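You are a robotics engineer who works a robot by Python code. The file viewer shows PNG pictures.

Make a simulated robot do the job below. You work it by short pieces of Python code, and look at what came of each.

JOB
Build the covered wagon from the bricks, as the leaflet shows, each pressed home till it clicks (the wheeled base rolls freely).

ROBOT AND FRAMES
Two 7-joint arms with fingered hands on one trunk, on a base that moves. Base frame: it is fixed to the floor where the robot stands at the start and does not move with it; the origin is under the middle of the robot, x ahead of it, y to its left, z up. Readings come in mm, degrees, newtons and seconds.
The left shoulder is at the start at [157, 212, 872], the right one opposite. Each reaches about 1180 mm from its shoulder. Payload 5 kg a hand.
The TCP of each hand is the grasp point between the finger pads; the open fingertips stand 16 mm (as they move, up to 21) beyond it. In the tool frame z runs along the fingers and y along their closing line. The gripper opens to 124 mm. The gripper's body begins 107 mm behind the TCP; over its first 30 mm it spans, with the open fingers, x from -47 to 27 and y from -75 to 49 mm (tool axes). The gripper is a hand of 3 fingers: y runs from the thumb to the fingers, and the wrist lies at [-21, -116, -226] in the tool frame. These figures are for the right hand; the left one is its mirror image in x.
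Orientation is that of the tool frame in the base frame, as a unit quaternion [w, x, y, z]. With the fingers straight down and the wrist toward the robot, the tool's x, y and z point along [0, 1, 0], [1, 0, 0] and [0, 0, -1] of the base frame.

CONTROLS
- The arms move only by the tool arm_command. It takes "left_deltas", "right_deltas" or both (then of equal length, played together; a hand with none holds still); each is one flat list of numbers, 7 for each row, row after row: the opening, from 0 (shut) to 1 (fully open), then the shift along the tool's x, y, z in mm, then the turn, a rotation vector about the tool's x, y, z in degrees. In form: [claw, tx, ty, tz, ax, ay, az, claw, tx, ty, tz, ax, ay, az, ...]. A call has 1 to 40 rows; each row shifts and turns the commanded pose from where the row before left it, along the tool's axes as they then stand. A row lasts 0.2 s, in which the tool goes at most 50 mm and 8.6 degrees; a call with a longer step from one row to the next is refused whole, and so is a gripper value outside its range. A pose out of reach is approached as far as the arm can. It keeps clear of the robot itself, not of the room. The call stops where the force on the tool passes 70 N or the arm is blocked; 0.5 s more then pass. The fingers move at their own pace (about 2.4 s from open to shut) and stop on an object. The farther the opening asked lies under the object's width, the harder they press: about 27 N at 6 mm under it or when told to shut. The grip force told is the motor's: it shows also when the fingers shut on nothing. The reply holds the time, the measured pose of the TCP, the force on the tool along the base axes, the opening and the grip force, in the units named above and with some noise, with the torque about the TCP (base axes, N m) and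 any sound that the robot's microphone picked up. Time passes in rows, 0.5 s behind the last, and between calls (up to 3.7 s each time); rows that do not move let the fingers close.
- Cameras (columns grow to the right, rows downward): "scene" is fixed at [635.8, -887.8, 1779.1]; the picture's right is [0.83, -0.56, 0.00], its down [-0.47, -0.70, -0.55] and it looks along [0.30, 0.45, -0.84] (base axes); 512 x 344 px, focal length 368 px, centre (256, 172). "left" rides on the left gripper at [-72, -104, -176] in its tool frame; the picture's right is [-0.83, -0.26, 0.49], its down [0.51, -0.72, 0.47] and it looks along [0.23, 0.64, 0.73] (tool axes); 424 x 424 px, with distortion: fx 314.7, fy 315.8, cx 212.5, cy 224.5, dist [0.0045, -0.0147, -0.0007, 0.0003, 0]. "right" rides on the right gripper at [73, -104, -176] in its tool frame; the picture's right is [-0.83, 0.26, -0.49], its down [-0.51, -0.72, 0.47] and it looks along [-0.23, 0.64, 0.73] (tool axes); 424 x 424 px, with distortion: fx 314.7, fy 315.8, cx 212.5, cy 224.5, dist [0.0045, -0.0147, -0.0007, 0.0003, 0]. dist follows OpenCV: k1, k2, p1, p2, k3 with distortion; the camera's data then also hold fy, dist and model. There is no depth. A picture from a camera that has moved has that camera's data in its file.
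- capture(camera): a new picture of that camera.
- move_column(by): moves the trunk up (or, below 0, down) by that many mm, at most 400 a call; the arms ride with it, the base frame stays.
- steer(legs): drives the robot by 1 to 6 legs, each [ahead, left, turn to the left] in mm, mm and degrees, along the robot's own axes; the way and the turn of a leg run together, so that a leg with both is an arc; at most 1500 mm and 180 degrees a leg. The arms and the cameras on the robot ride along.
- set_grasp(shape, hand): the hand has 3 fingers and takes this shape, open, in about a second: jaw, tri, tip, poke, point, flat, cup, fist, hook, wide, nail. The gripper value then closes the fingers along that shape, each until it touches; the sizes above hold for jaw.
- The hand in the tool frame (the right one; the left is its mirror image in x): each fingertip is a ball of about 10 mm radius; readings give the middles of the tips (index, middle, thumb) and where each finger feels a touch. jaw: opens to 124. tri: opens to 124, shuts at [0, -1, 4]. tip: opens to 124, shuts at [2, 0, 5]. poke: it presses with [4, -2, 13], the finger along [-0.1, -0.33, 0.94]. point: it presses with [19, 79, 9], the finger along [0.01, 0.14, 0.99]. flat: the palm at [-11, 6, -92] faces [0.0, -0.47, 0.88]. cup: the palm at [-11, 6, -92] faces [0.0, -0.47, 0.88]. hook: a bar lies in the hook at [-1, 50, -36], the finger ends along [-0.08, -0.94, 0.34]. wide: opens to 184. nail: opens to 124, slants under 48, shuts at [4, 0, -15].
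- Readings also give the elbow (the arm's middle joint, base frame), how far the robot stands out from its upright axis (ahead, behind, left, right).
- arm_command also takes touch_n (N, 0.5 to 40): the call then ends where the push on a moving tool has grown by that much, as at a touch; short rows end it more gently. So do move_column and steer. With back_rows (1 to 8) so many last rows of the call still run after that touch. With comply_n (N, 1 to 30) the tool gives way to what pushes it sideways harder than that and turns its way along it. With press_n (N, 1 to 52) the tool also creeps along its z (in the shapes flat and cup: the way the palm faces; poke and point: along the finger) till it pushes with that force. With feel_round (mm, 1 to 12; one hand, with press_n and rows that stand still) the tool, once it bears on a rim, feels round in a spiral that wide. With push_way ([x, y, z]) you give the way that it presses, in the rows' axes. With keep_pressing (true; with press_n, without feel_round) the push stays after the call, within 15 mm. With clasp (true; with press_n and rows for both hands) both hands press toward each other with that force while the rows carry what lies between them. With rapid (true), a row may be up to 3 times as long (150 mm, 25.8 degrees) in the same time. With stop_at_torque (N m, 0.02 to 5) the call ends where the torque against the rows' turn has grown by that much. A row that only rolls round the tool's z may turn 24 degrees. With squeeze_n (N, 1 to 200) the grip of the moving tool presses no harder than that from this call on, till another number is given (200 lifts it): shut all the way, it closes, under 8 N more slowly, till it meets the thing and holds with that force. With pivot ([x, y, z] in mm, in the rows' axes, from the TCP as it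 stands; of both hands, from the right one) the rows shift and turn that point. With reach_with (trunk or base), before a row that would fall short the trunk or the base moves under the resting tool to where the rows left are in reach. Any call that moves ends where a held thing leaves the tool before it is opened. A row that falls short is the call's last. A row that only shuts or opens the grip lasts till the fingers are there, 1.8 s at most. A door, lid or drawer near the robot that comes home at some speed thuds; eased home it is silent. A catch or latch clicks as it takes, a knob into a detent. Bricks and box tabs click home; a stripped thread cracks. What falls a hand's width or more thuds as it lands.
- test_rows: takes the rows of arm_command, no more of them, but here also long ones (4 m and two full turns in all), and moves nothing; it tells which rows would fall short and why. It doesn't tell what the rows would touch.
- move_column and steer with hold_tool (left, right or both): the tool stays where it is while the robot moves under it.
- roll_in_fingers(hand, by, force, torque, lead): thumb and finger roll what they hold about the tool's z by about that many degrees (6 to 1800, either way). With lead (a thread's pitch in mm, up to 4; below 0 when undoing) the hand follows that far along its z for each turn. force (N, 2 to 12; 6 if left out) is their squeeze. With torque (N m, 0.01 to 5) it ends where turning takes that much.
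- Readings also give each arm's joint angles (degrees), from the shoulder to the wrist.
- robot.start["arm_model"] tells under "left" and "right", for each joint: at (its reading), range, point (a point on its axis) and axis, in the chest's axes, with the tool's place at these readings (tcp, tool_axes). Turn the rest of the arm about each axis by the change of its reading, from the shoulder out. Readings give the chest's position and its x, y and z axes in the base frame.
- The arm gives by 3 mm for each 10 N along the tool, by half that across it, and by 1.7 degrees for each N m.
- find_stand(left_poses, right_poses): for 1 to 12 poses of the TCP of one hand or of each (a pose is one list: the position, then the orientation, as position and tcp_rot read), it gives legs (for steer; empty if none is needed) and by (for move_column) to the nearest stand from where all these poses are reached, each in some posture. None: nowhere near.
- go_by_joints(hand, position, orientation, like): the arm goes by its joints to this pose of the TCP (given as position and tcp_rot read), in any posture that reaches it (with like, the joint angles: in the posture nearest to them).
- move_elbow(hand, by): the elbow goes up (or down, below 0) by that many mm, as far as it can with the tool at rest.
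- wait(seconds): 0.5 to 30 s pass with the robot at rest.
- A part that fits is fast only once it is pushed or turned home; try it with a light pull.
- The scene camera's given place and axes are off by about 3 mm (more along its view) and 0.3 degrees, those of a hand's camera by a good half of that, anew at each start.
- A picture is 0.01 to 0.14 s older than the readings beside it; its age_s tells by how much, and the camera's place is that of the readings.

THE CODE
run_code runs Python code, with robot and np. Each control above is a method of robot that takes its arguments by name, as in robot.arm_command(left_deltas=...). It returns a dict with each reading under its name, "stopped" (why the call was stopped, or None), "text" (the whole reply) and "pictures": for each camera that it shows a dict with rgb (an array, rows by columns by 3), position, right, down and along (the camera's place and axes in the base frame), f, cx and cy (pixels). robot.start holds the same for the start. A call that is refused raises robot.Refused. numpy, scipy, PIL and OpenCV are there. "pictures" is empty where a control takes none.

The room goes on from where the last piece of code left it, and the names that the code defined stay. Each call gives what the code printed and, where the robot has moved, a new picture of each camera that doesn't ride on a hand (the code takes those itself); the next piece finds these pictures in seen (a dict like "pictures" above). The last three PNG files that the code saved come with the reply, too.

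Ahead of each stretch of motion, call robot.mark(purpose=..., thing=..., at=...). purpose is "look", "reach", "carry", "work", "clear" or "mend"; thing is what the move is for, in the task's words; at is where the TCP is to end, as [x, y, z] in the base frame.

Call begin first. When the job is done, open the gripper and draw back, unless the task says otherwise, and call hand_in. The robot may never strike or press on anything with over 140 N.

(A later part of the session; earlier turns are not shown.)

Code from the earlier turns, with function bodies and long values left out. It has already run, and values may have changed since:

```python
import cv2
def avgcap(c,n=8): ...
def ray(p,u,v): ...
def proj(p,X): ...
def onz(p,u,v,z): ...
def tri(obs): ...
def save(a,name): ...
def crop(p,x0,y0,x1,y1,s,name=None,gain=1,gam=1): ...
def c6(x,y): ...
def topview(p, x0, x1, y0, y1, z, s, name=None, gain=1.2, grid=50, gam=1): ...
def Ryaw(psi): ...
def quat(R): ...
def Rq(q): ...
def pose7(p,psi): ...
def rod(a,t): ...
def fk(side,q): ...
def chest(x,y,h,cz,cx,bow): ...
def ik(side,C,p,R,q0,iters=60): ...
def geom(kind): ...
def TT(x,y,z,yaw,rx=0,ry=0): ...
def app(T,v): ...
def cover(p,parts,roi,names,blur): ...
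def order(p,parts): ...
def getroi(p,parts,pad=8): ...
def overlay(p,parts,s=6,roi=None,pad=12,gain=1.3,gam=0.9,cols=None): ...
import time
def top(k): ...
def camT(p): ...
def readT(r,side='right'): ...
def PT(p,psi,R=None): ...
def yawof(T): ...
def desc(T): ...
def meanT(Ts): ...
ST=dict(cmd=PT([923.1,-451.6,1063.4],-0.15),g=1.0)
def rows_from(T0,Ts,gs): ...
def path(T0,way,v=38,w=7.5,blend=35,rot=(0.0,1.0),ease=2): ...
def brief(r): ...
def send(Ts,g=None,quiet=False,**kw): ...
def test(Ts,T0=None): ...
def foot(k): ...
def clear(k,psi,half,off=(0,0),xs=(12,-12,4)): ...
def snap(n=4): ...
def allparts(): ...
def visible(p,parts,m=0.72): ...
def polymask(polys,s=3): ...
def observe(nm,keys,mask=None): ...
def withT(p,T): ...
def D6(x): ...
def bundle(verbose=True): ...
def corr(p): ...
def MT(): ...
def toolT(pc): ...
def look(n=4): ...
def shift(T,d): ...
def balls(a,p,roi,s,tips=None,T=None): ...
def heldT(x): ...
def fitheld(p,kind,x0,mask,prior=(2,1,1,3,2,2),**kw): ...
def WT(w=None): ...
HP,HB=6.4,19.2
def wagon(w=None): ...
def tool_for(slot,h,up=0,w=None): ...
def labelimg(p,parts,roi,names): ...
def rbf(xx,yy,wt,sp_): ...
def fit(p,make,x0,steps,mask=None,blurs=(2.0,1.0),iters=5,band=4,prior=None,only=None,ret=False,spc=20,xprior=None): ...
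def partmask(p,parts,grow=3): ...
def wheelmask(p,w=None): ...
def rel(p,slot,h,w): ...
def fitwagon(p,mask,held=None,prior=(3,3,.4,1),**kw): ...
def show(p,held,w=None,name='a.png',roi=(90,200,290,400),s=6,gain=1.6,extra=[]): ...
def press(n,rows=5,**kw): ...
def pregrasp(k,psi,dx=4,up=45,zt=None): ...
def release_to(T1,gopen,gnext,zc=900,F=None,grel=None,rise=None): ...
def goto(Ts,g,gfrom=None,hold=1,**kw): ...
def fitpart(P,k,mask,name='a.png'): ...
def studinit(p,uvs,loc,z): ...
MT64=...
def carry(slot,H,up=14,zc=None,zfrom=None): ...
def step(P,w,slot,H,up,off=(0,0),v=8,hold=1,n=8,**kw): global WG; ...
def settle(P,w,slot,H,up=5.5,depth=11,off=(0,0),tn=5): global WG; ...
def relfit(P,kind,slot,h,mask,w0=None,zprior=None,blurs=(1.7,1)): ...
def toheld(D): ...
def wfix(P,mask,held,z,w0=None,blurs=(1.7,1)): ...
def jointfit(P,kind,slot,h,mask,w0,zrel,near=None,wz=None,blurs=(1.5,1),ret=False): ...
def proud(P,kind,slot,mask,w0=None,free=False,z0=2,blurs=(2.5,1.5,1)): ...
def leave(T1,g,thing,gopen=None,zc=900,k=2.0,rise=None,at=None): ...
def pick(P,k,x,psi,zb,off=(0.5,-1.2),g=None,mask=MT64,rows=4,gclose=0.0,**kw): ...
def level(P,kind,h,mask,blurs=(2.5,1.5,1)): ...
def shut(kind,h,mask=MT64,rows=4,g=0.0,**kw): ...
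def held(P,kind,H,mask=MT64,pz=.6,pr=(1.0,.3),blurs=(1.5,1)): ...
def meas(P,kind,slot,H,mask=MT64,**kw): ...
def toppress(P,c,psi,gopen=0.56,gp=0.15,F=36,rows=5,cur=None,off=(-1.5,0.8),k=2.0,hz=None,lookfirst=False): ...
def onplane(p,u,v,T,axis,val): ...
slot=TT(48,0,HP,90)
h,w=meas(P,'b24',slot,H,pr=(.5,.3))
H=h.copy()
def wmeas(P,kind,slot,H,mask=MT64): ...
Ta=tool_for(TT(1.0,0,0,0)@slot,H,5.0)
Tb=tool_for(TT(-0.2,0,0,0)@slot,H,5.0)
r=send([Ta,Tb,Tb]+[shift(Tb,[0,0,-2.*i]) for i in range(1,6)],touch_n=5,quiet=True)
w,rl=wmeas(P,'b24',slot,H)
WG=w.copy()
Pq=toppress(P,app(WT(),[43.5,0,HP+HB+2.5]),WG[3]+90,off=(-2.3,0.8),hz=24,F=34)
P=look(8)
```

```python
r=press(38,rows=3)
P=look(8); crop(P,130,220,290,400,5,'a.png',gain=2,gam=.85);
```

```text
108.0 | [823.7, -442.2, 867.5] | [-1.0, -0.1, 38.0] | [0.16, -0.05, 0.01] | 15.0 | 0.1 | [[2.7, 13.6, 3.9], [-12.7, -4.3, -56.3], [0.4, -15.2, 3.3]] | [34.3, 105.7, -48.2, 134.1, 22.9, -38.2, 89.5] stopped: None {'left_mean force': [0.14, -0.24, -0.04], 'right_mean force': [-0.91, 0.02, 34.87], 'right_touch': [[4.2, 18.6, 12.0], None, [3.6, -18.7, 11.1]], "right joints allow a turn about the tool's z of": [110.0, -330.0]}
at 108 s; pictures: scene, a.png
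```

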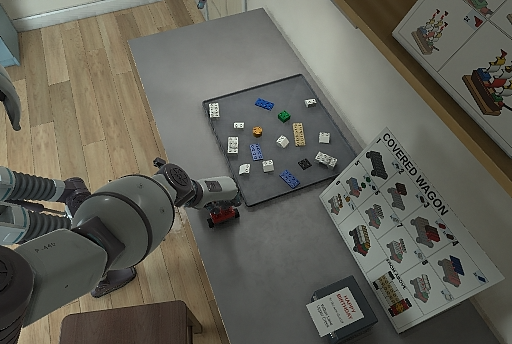

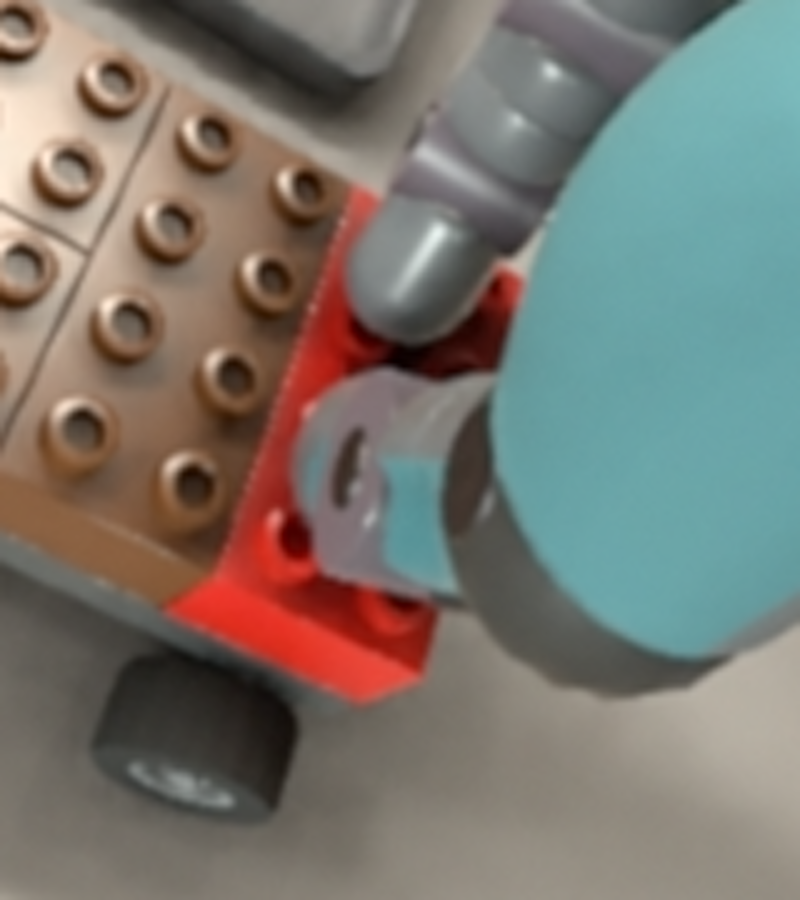

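```python
MP=polymask([[(1272,470),(960,370),(860,395),(740,490),(650,650),(590,800),(590,860),(555,920),(570,1010),(640,1050),(760,1095),(850,1080),(1070,930),(1272,1230)]])
def tiltfit(P,kind,slot,mask,w0):
    mkp=lambda x: wagon(x[:4])+[(kind,WT(x[:4])@TT(slot[0,3]+x[7],slot[1,3]+x[8],slot[2,3]+x[4],0,x[5],x[6])@TT(0,0,0,np.degrees(np.arctan2(slot[1,0],slot[0,0]))))]
    x,inf=fit(P,mkp,list(w0)+[0.5,0,0,0,0],[.25,.25,.25,.3,.3,.6,1,.25,.25],mask=mask&wheelmask(P,w0),blurs=(2,1),iters=7,prior=[9,9,1,3,3,3,5,.4,.4])
    print('wagon',x[:4].round(2),'up,roll,pitch,du,dv',x[4:].round(2),inf['sd'][4:],inf['rms']); return x,mkp
x,mkp=tiltfit(P,'b24',slot,MP,WG)
print([app(np.linalg.inv(WT(x[:4]))@toolT(P),t).round(1) for t in r['right_touch'] if t])
save(overlay(P,mkp(x)[-2:],8,roi=(150,245,260,375),gain=1.8),'a.png'); crop(P,150,245,260,375,8,'b.png',1.8,.9);
```

```text
wagon [ 829.75 -401.23  826.69 -100.49] up,roll,pitch,du,dv [ 2.01  0.99 -2.93 -0.06  0.25] [0.61 0.57 0.87 0.32 0.23] 7.9
[array([38.8, 19.9, 29.1]), array([ 39.3, -17.4,  29.7])]
at 108 s; pictures: a.png, b.png
```

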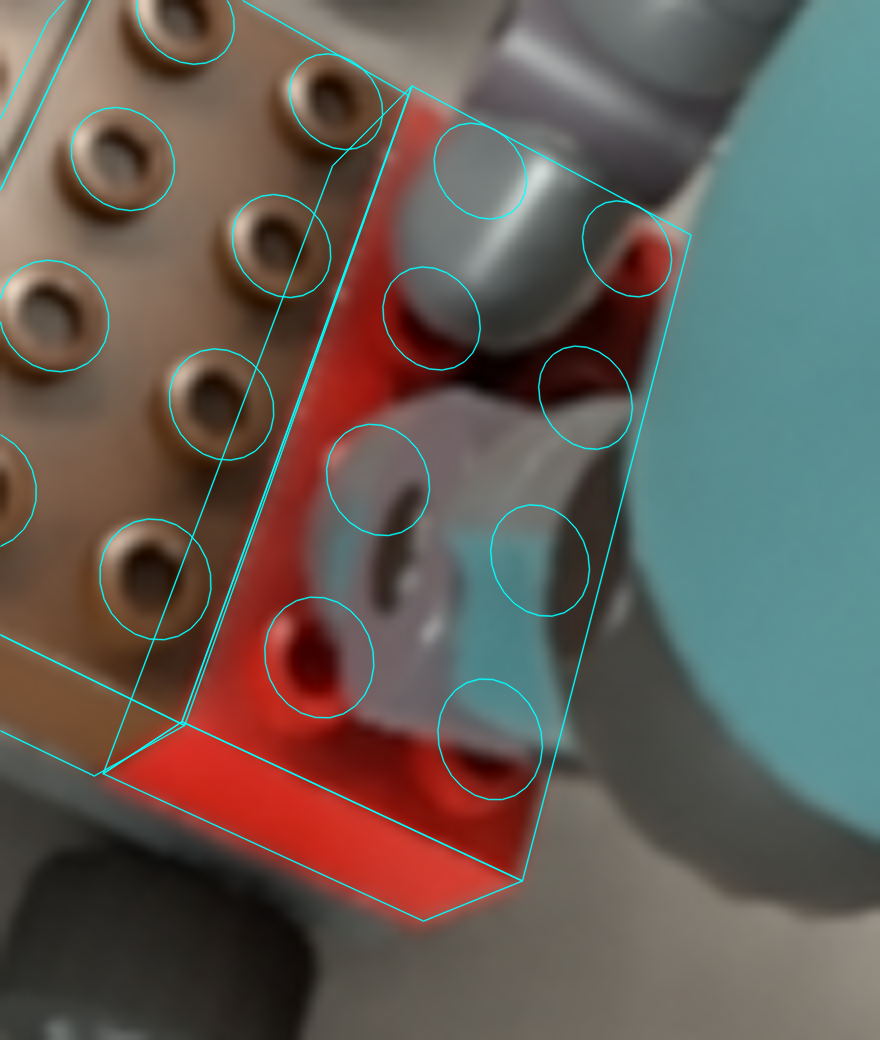

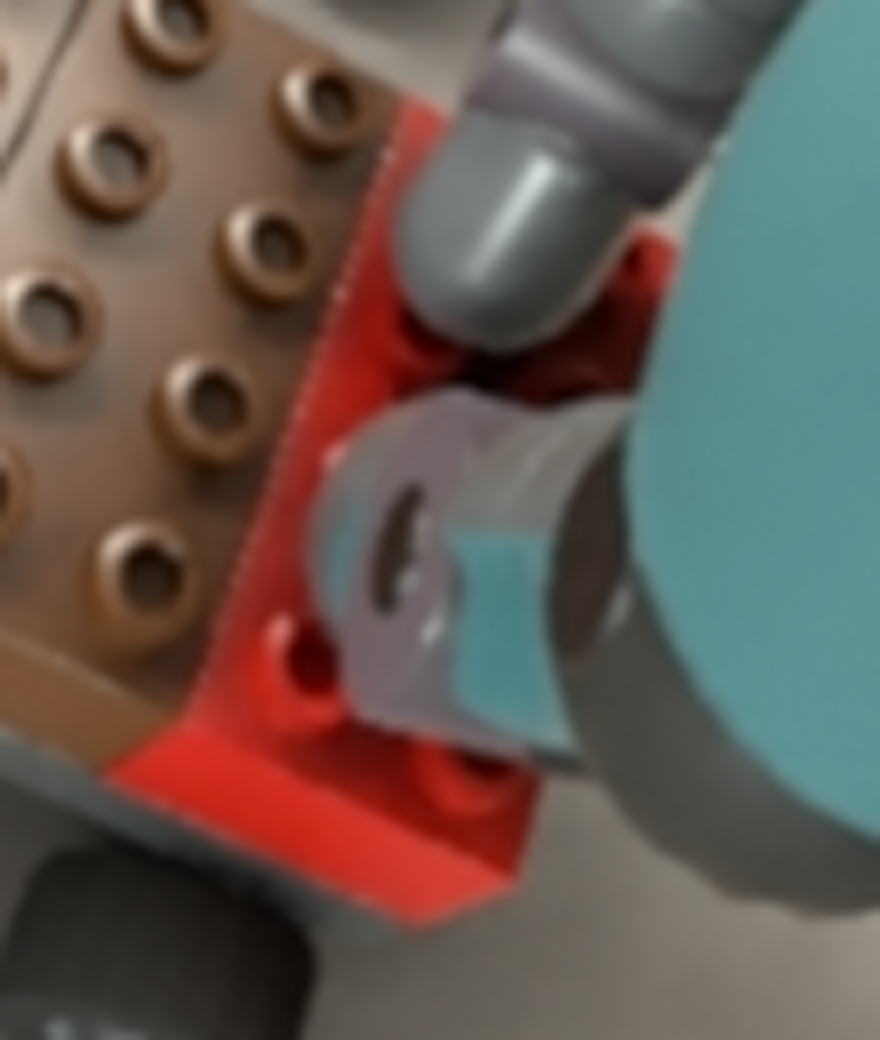

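```python
WG=np.array([829.7,-401.2,826.0,-100.5]); ud=WT()[:3,0]
cur=toolT(P); ST['cmd']=shift(cur,[0,0,-18])
r=send([shift(cur,[0,0,-8]),shift(cur,[0,0,2]),shift(cur,np.array([0,0,5.5])+2*ud),shift(cur,np.array([0,0,5.5])+7.3*ud),shift(cur,np.array([0,0,5])+7.3*ud)],quiet=True)
Pq=look(6); print(r['right_contact_force'],r['right_fingertips'])
x=proud(Pq,'b24',slot,MP); print('tcp in W',app(np.linalg.inv(WT(x[:4])),toolT(Pq)[:3,3]).round(1))
r=press(15,rows=3)
P=look(6); x=proud(P,'b24',slot,MP,x[:4]); print([app(np.linalg.inv(WT(x[:4]))@toolT(P),t).round(1) for t in r['right_touch'] if t])
save(np.hstack([crop(p,130,220,290,400,5,gain=2,gam=.85) for p in(Pq,P)]),'a.png')
```

```text
[-0.4, 0.2, -0.5] [[2.2, 19.2, 6.0], [-12.7, -4.3, -56.3], [-0.1, -21.0, 3.3]]
wagon [ 830.39 -403.94  825.73  -99.65] part up [3.82] [0.55] 15.9
tcp in W [50.7  2.2 48.8]
110.4 | [822.9, -452.3, 872.2] | [0.0, -0.6, 15.7] | [0.06, 0.01, 0.0] | 18.9 | 0.1 | [[1.8, 19.5, 5.3], [-12.7, -4.3, -56.3], [0.5, -19.4, 4.5]] | [34.7, 107.2, -48.7, 133.9, 23.5, -36.8, 89.3] stopped: None {'left_mean force': [0.22, -0.27, 0.05], 'right_mean force': [0.55, -0.16, 11.14], 'right_touch': [[6.4, 21.3, 17.0], None, [5.0, -24.8, 15.9]], "right joints allow a turn about the tool's z of": [110.0, -330.0]}
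wagon [ 829.89 -402.3   824.38  -99.64] part up [2.25] [0.52] 15.1
[array([44.2, 23.1, 30.5]), array([ 45. , -23.1,  31.4])]
at 111 s; pictures: scene, a.png
```

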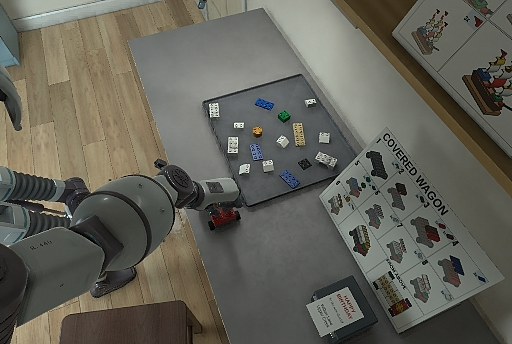

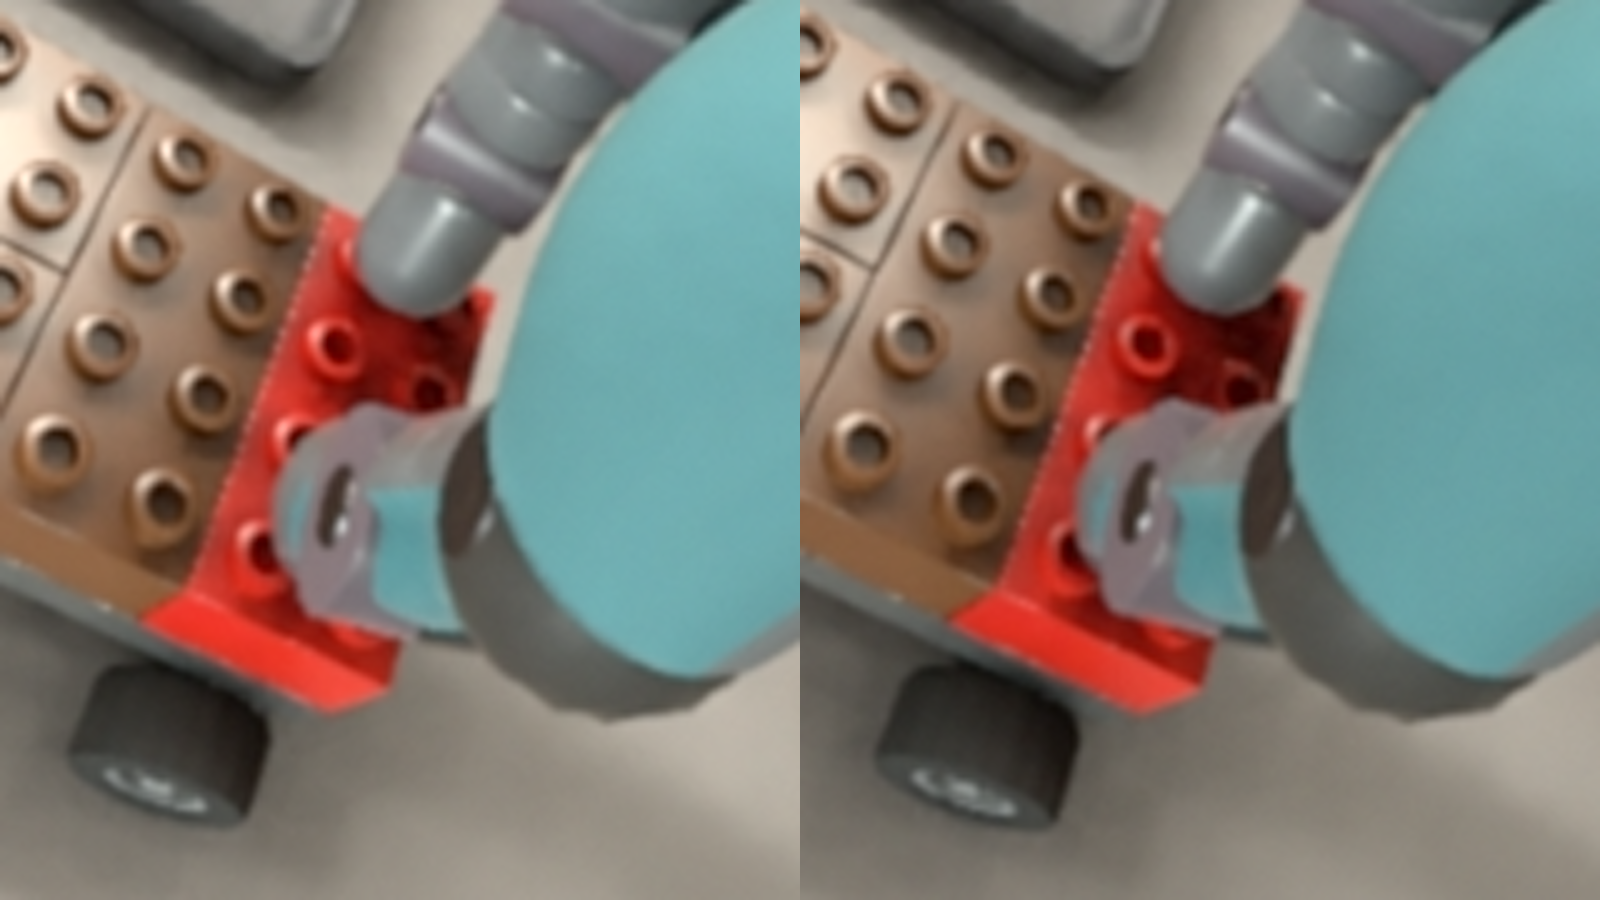

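```python
r=press(40,rows=5)
P=look(6); print([app(np.linalg.inv(WT())@toolT(P),t).round(1) for t in r['right_touch'] if t])
crop(P,130,220,290,400,5,'a.png',gain=2,gam=.85);
```

```text
112.0 | [817.9, -450.6, 870.6] | [-8.3, 1.9, 38.2] | [0.33, 0.63, 0.11] | 18.2 | 0.1 | [[4.6, 9.1, 1.8], [-12.9, -4.8, -61.4], [0.1, -14.2, 1.5]] | [33.8, 107.1, -47.8, 133.5, 25.8, -36.4, 87.6] stopped: None {'left_mean force': [-0.16, 0.16, 0.17], 'right_mean force': [-4.11, 0.8, 34.52], 'right_touch': [[8.7, 10.9, 13.8], None, [6.0, -17.4, 13.7]], "right joints allow a turn about the tool's z of": [110.0, -330.0]}
[array([43.1, 11. , 31.4]), array([ 45.9, -17.3,  31.9])]
at 112 s; pictures: scene, a.png
```

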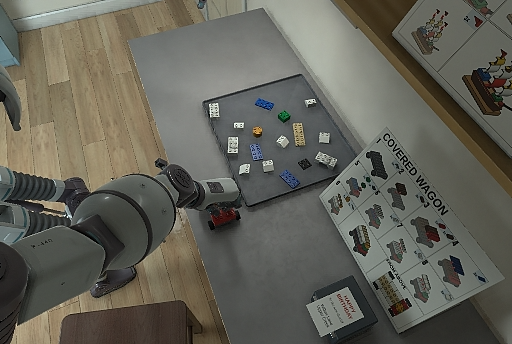

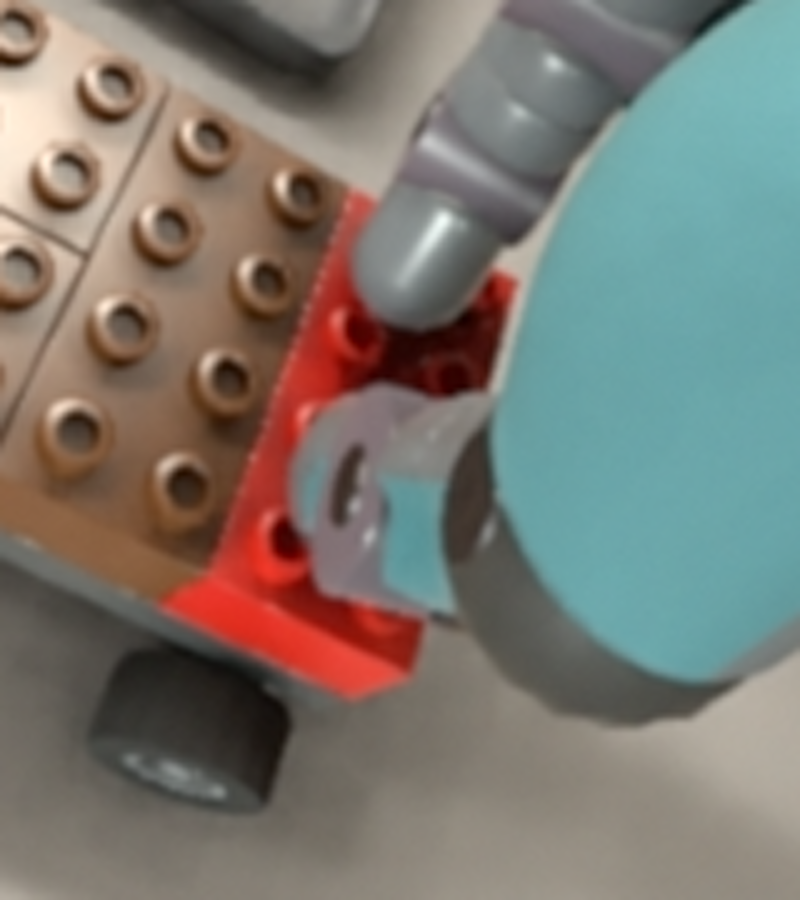

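```python
def planeview(p,T,ax,val,r1,r2,s=10,gain=1.8,gam=.85,marks=()):
    """ax: the fixed axis of frame T; columns run over r1, rows (upward) over r2"""
    a=np.arange(r1[0],r1[1],np.sign(r1[1]-r1[0])/s); b=np.arange(r2[1],r2[0],-1/s); A,B=np.meshgrid(a,b); o=[i for i in range(3) if i!=ax]
    X=np.zeros(A.shape+(3,)); X[...,ax]=val; X[...,o[0]]=A; X[...,o[1]]=B
    uv=proj(p,app(T,X)).astype(np.float32); im=cv2.remap(p['rgb'].astype(np.float32),uv[...,0],uv[...,1],cv2.INTER_CUBIC)*gain
    im=np.ascontiguousarray((255*(np.clip(im,0,255)/255)**gam).astype(np.uint8))
    for z in marks:
        for c in range(0,im.shape[1],40): cv2.line(im,(c,int((r2[1]-z)*s)),(c+6,int((r2[1]-z)*s)),(0,255,255),1)
    return im
P=look(12); out=[]
for p in(Pq,P):
    mk=MP&partmask(p,[('b24',WT()@slot)],5)&wheelmask(p)
    w,inf=fit(p,lambda x:wagon(x),WG,[.25,.25,.25,.3],mask=mk,prior=(9,9,1,2),blurs=(3,1.7,1)); print(w.round(2),inf['rms'])
    out.append(planeview(p,WT(w),1,-31.75,(-20,72),(-6,34),14,marks=(6.4,25.6)))
save(np.vstack(out),'a.png'); crop(P,130,220,290,400,5,'b.png',gain=2,gam=.85)
crop(avgcap('scene',8),190,170,260,240,12,'c.png',1.8,.8);
```

```text
[ 830.89 -403.97  824.5   -99.49] 17.1
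[ 833.69 -403.54  827.58  -98.98] 15.9
at 112 s; pictures: a.png, b.png, c.png
```

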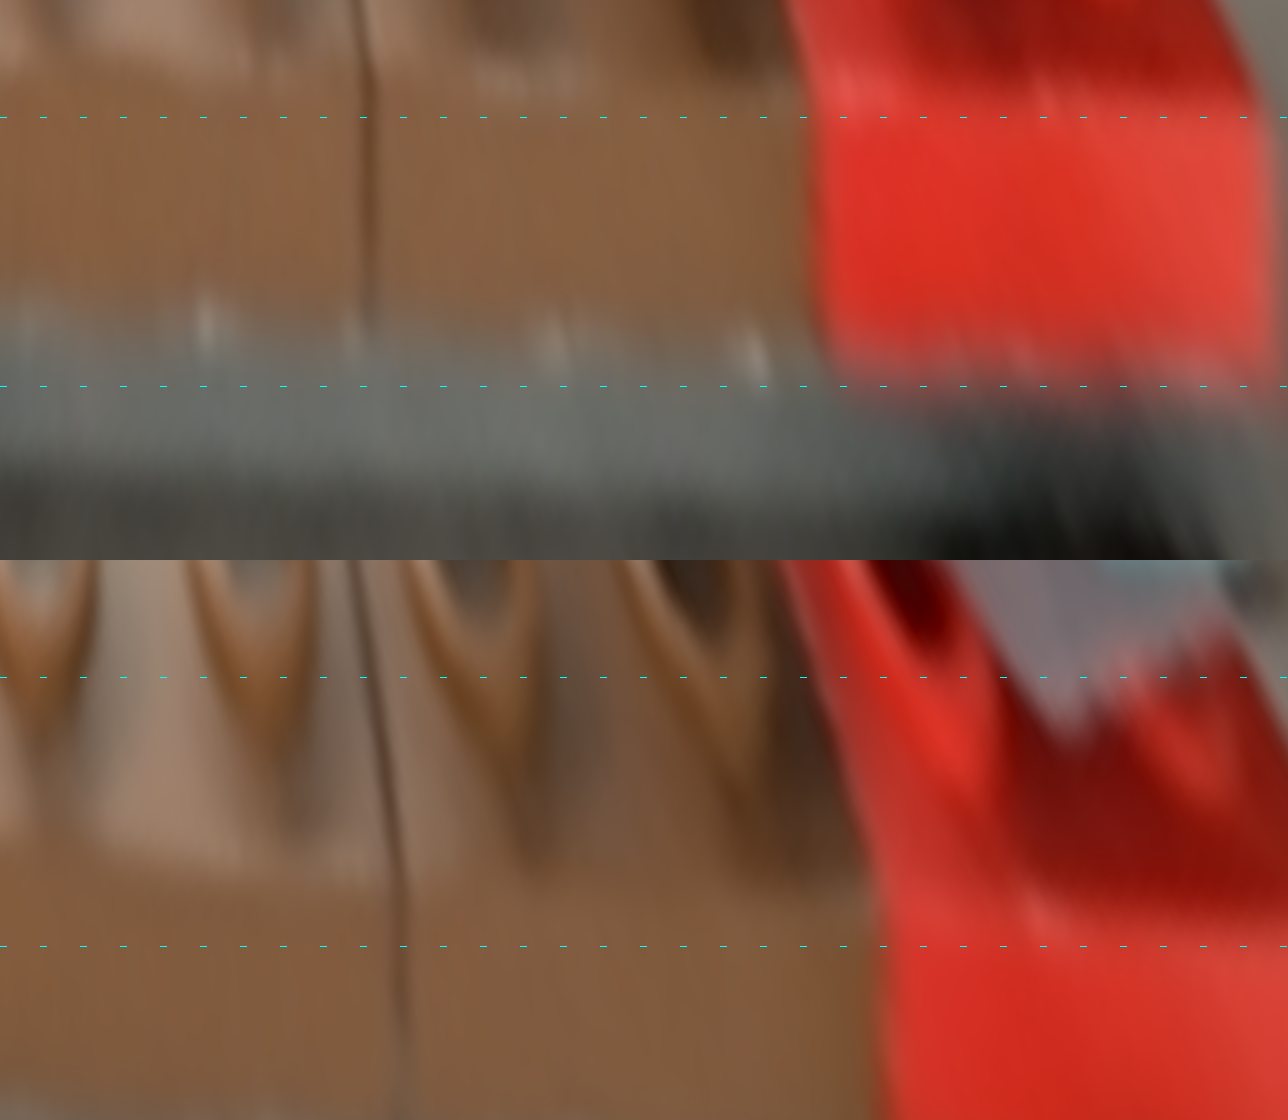

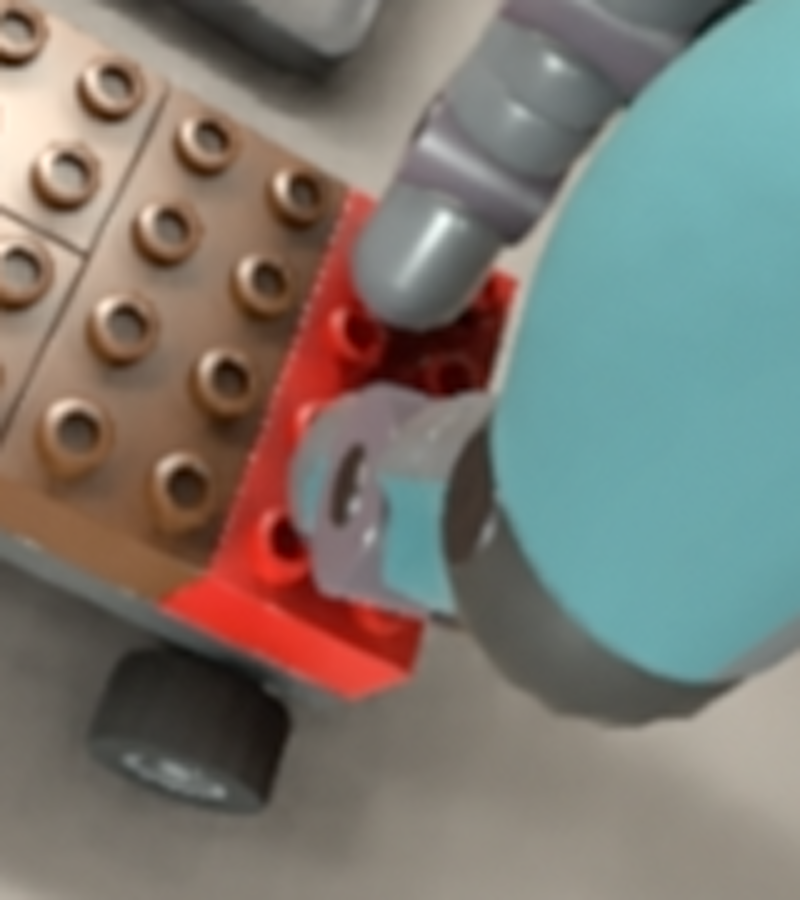

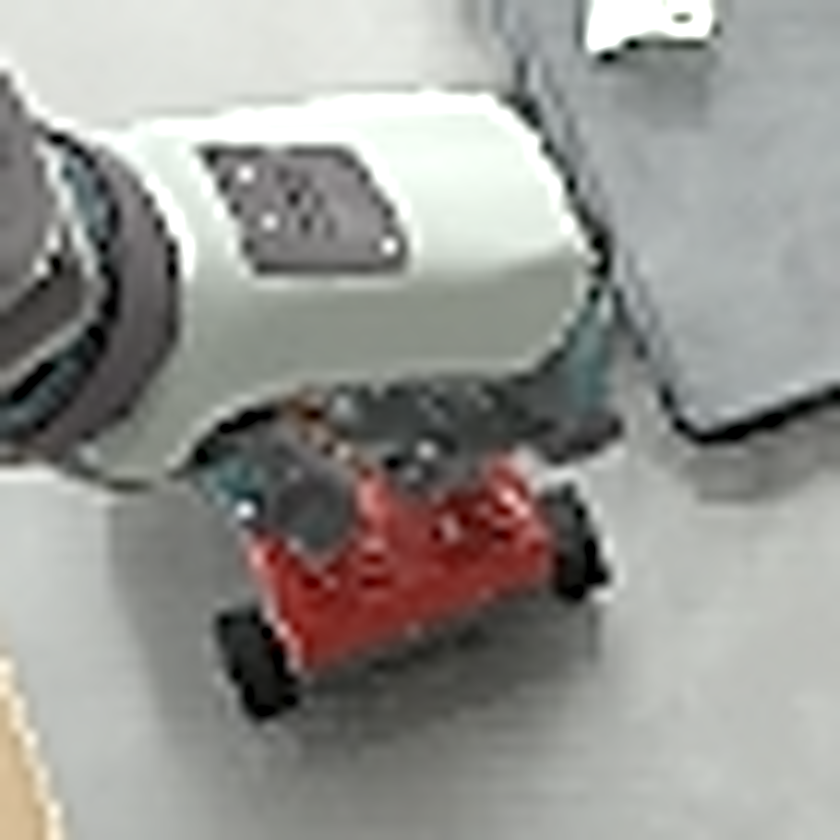

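```python
_geom0=geom
def geom(kind):
    F,st=_geom0(kind)
    if kind=='base': F=[(np.where((v[:,2:3]==0)&(np.arange(3)==2),-3.2,v),n,c) for v,n,c in F]
    return F,st
def findwagon(P,mask,extra=(),span=(-9,-6,-3,0,3,6,9),vs=(0,),w0=None,pz=1):
    w0=WG if w0 is None else w0; best=[]
    mk0=mask&(partmask(P,list(extra),4) if len(extra) else True)
    for du in span:
        for dv in vs:
            w=w0.copy(); w[:3]=app(WT(w0),[du,dv,0])
            x,inf=fit(P,lambda x:wagon([x[0],x[1],w0[2],w0[3]]),w[:2],[.3,.3],mask=mk0,blurs=(1.6,),iters=3,band=2); best.append((inf['rms'],x[0],x[1]))
    best.sort(); w=np.array([best[0][1],best[0][2],w0[2],w0[3]])
    w,inf=fit(P,lambda x:wagon(x),w,[.25,.25,.25,.3],mask=mk0&wheelmask(P,w),prior=(4,4,pz,2),blurs=(1.6,1)); return w,inf['rms'],[b[0] for b in best[:4]]
t0=time.time(); out=[]
for p in(Pq,P):
    w,e,b=findwagon(p,MP,[('b24',WT()@slot),('b24',WT()@TT(6,0,0,0)@slot)]); print(w.round(2),e,b,time.time()-t0)
    x,mkp=tiltfit(p,'b24',slot,MP,w)
    print('tcp in W',app(np.linalg.inv(WT(w)),toolT(p)[:3,3]).round(1))
    out.append(planeview(p,WT(w),1,-31.75,(-20,72),(-6,34),12,marks=(6.4,25.6)))
save(np.vstack(out),'a.png')
```

```text
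[ 829.92 -411.22  826.69 -100.44] 8.3 [6.7, 7.1, 7.5, 7.8] 20.696860313415527
wagon [ 830.06 -411.21  826.4  -100.47] up,roll,pitch,du,dv [-0.05 -0.46 -1.65 -0.09  0.32] [0.52 0.51 0.58 0.25 0.19] 8.2
tcp in W [43.4  2.  47.9]
[ 827.55 -410.28  827.72 -100.47] 8.0 [4.9, 5.1, 5.7, 5.7] 67.56748032569885
wagon [ 827.69 -410.28  827.39 -100.52] up,roll,pitch,du,dv [ 2.31  1.27 -3.02 -0.11  0.34] [0.69 0.76 0.74 0.31 0.24] 7.8
tcp in W [42.6  0.7 43.6]
at 112 s; pictures: a.png
```

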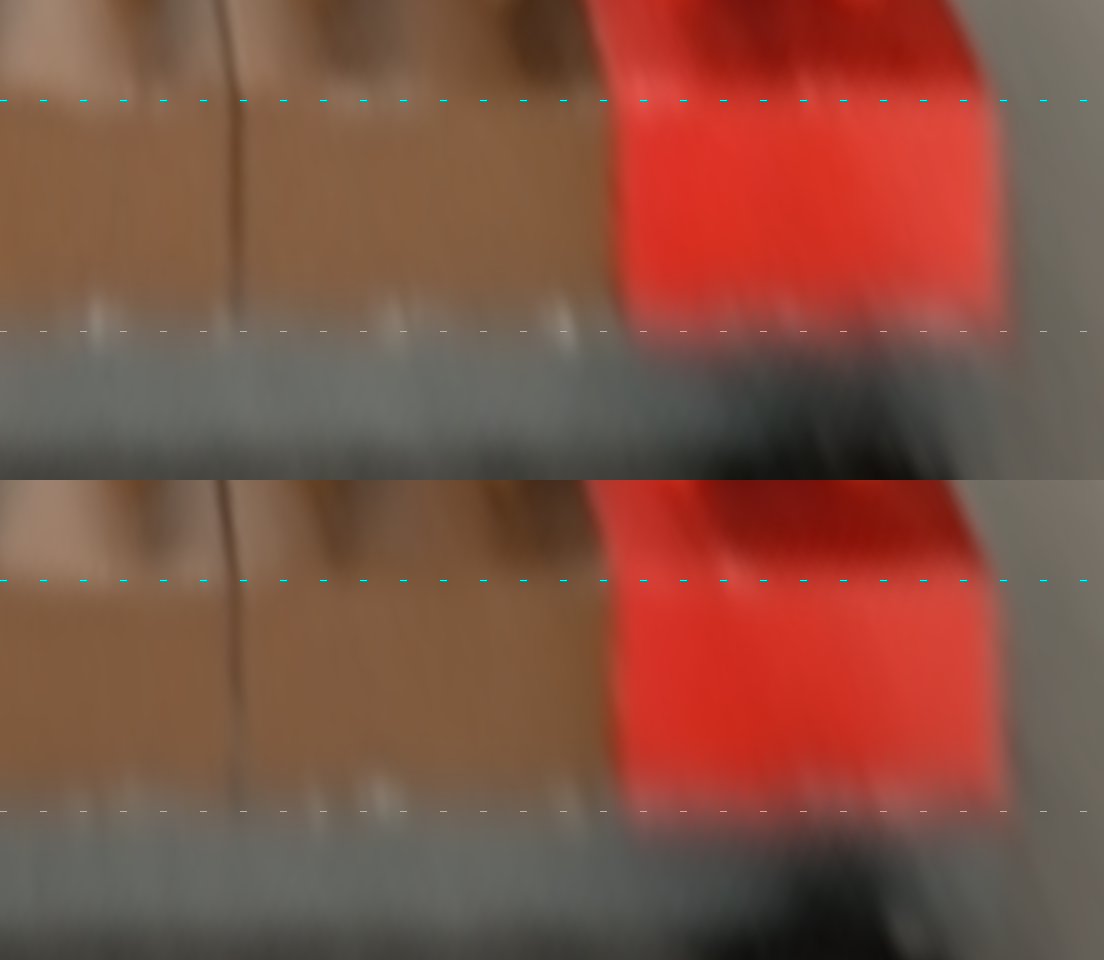

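```python
WG=np.array([829.0,-410.7,826.2,-100.47])
robot.mark(purpose="mend",thing="red 2x4 brick",at=[820,-460,868])
cur=meanT([toolT(P),P['read']]); ST['cmd']=shift(cur,[3,0,-18]); cur=shift(cur,[3,0,0])
T1=PT(app(WT(),[50,0.5,25.6+27]),WG[3]+90); up=cur.copy(); up[2,3]=T1[2,3]+1
r=send([shift(cur,[0,0,-8]),shift(cur,[0,0,2]),up,up,meanT([up,T1]),T1,T1],g=[0.15]*3+[0.0]*4)
Pq=look(6); w,e,b=findwagon(Pq,MP,[('b24',WT()@slot)],span=(-3,0,3)); print(w.round(2),e,b,'tcp in W',app(np.linalg.inv(WT(w)),toolT(Pq)[:3,3]).round(1))
save(balls(overlay(Pq,[('b24',WT(w)@slot)],6,roi=(130,220,290,400),gain=1.8),Pq,(130,220,290,400),6),'a.png')
```

```text
115.2 | [820.3, -460.6, 881.4] | [0.8, -0.5, 0.3] | [0.02, -0.01, 0.01] | 0.0 | 27.4 | [[3.6, 5.1, 4.9], [-13.0, -4.7, -63.3], [-0.4, -10.4, 4.0]] | [36.0, 109.0, -50.1, 134.4, 23.1, -35.9, 90.3] stopped: None {"right joints allow a turn about the tool's z of": [110.0, -330.0]}
[ 833.1  -411.37  827.58  -98.76] 14.5 [10.8, 11.1, 11.3] tcp in W [50.8 -6.4 52. ]
at 118 s; pictures: scene, a.png
```

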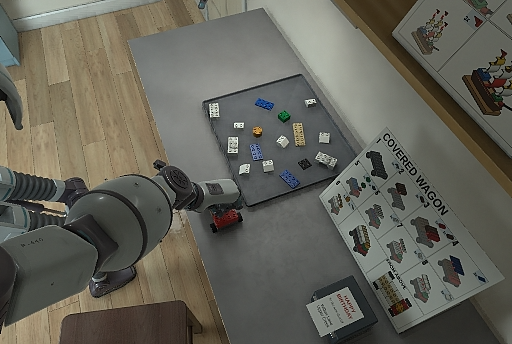

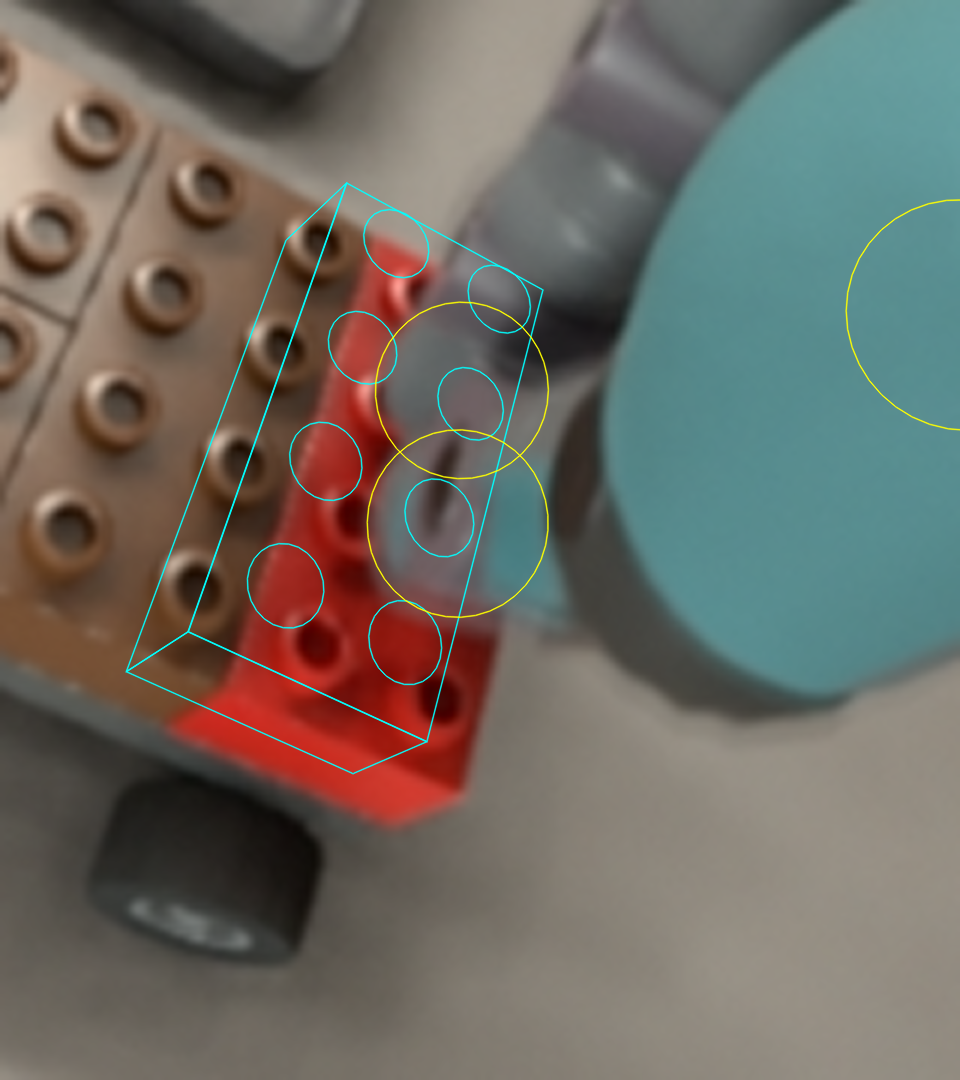

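```python
Pq=look(6); print(desc(toolT(Pq)),desc(Pq['read']))
def wagon_from(P,uv,loc,z):
    x=studinit(P,uv,loc,WG[2]+z); return np.array([x[0],x[1],WG[2],x[2]])
save(balls(overlay(Pq,[('b24',WT()@slot)],5,roi=(80,190,290,400),gain=1.8),Pq,(80,190,290,400),5),'a.png')
w0=wagon_from(Pq,[(130+u/6,220+v/6) for u,v in[(207,187),(68,533),(197,588),(317,243),(95,125)]],[(8,24),(8,-24),(24,-24),(24,24),(-8,24)],30.1); print(w0.round(1))
```

```text
[ 8.1904e+02 -4.6056e+02  8.7963e+02 -1.0680e+01 -6.5000e-01 -2.5000e-01] [ 8.203e+02 -4.606e+02  8.814e+02 -1.087e+01 -5.900e-01 -1.900e-01]
[ 827.1 -417.6  826.2  -98.4]
at 123 s; pictures: a.png
```

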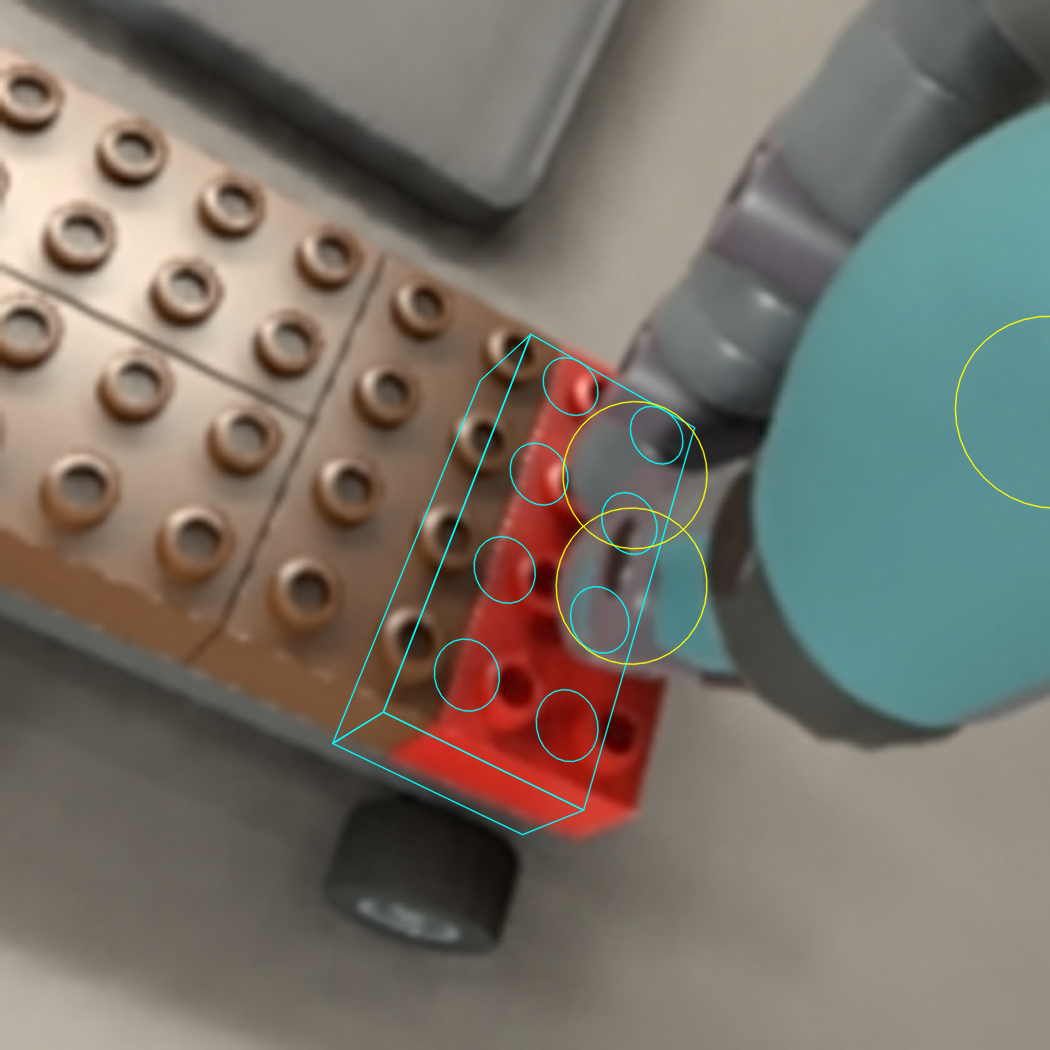

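```python
MS=polymask([[(1272,470),(960,370),(860,395),(740,490),(650,690),(590,790),(560,860),(555,960),(640,1010),(760,1040),(850,1030),(1070,930),(1272,1230)]])
w,e,b=findwagon(Pq,MS,[('b24',WT(w0)@slot)],span=(0,),w0=w0); print(w.round(2),e,'tcp in W',app(np.linalg.inv(WT(w)),toolT(Pq)[:3,3]).round(1))
WG=w.copy(); ST['cmd']=toolT(Pq)
T1=PT(app(WT(),[50,0.5,25.6+25]),WG[3]+90)
r=send([meanT([ST['cmd'],T1]),T1,T1],g=0.1)
Pq=look(6); w,e,b=findwagon(Pq,MP&MS,[('b24',WT()@slot)],span=(0,)); print(w.round(2),e,'tcp in W',app(np.linalg.inv(WT(w)),toolT(Pq)[:3,3]).round(1))
x,mkp=tiltfit(Pq,'b24',slot,MP&MS,w)
save(balls(overlay(Pq,[('b24',WT(w)@slot)],6,roi=(130,220,290,400),gain=1.8),Pq,(130,220,290,400),6),'a.png')
save(planeview(Pq,WT(w),1,-31.75,(-20,72),(-6,34),12,marks=(6.4,25.6)),'b.png')
```

```text
[ 828.   -418.23  826.06  -98.66] 7.8 tcp in W [43.2 -2.5 53.6]
125.8 | [821.6, -468.9, 876.7] | [-0.1, -0.2, -0.4] | [0.0, 0.02, 0.0] | 9.7 | 0.1 | [[2.5, 15.1, 4.9], [-12.4, -4.6, -57.1], [0.2, -17.3, 3.7]] | [35.0, 109.4, -49.7, 132.8, 23.9, -32.8, 88.2] stopped: None {"right joints allow a turn about the tool's z of": [120.0, -360.0]}
[ 827.69 -418.9   825.02  -98.82] 8.3 tcp in W [50.5  0.6 50.3]
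wagon [ 827.72 -418.89  824.96  -98.81] up,roll,pitch,du,dv [-0.4  -0.28 -1.77  0.08  0.4 ] [0.53 0.45 0.58 0.18 0.18] 8.1
at 126 s; pictures: scene, a.png, b.png
```

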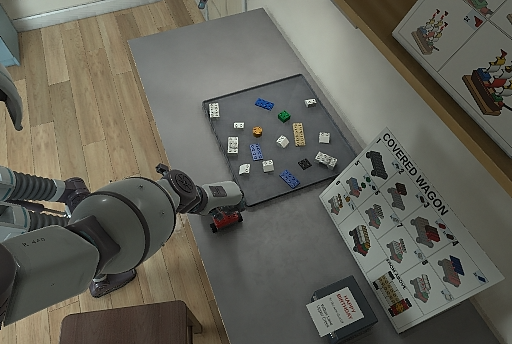

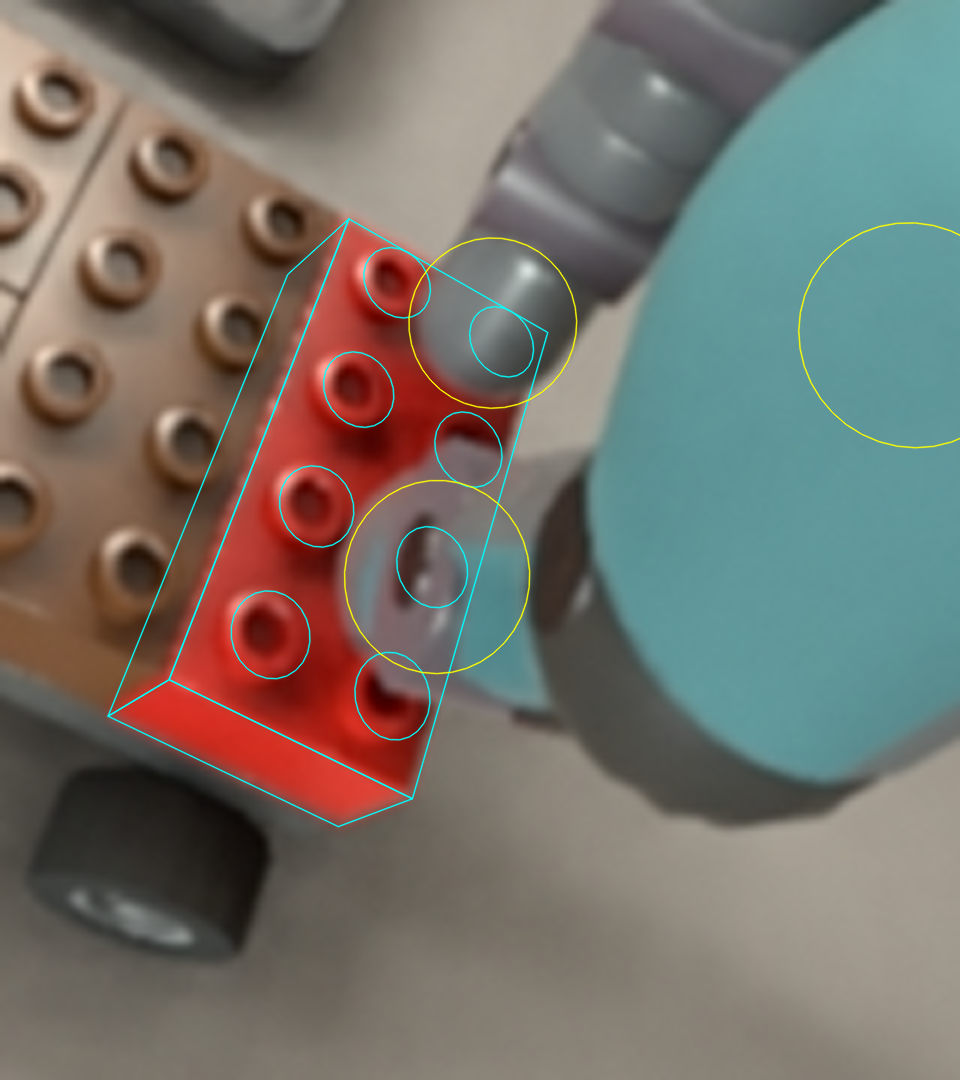

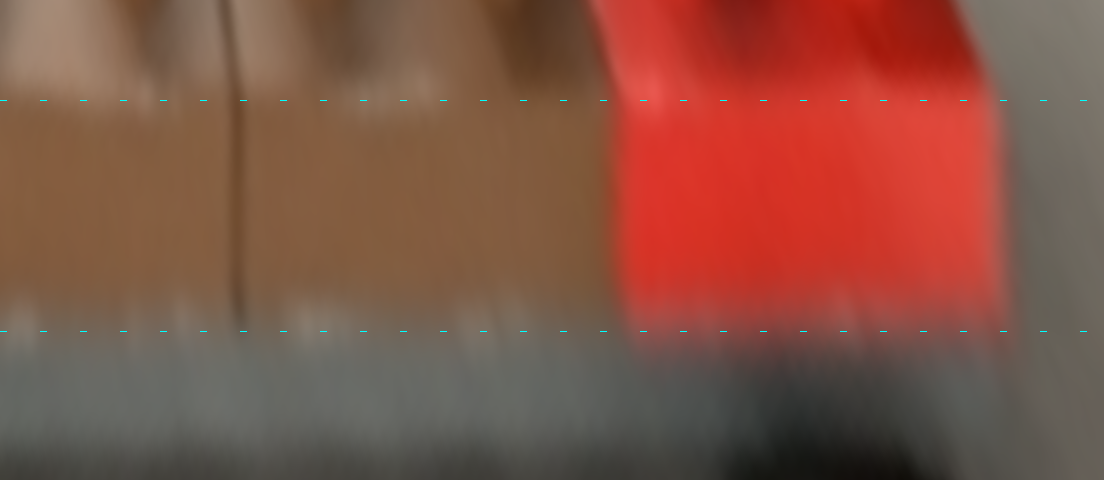

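```python
WG=w.copy(); WG[2]=826
robot.mark(purpose="work",thing="red 2x4 brick",at=[821,-469,868])
r=press(16,rows=4)
P=look(4); print([app(np.linalg.inv(WT())@toolT(P),t).round(1) for t in r.get('right_touch',[]) if t])
save(np.hstack([crop(p,100,200,260,400,5,gain=2,gam=.85) for p in(Pq,P)]),'a.png')
```

```text
127.1 | [821.8, -468.7, 867.9] | [-1.0, 0.5, 16.5] | [0.07, 0.21, -0.03] | 13.9 | 3.2 | [[3.0, 15.3, 5.1], [-12.4, -4.6, -57.1], [-0.2, -15.6, 3.2]] | [35.0, 108.1, -50.4, 132.1, 22.7, -33.1, 88.4] stopped: None {'left_mean force': [-0.15, 0.37, 0.0], 'right_mean force': [0.29, -0.07, 9.05], 'right_touch': [[4.2, 18.1, 13.6], None, [2.1, -18.8, 15.1]], "right joints allow a turn about the tool's z of": [120.0, -360.0]}
[array([45.9, 19.4, 28.3]), array([ 47.9, -17.5,  26.6])]
at 127 s; pictures: scene, a.png
```

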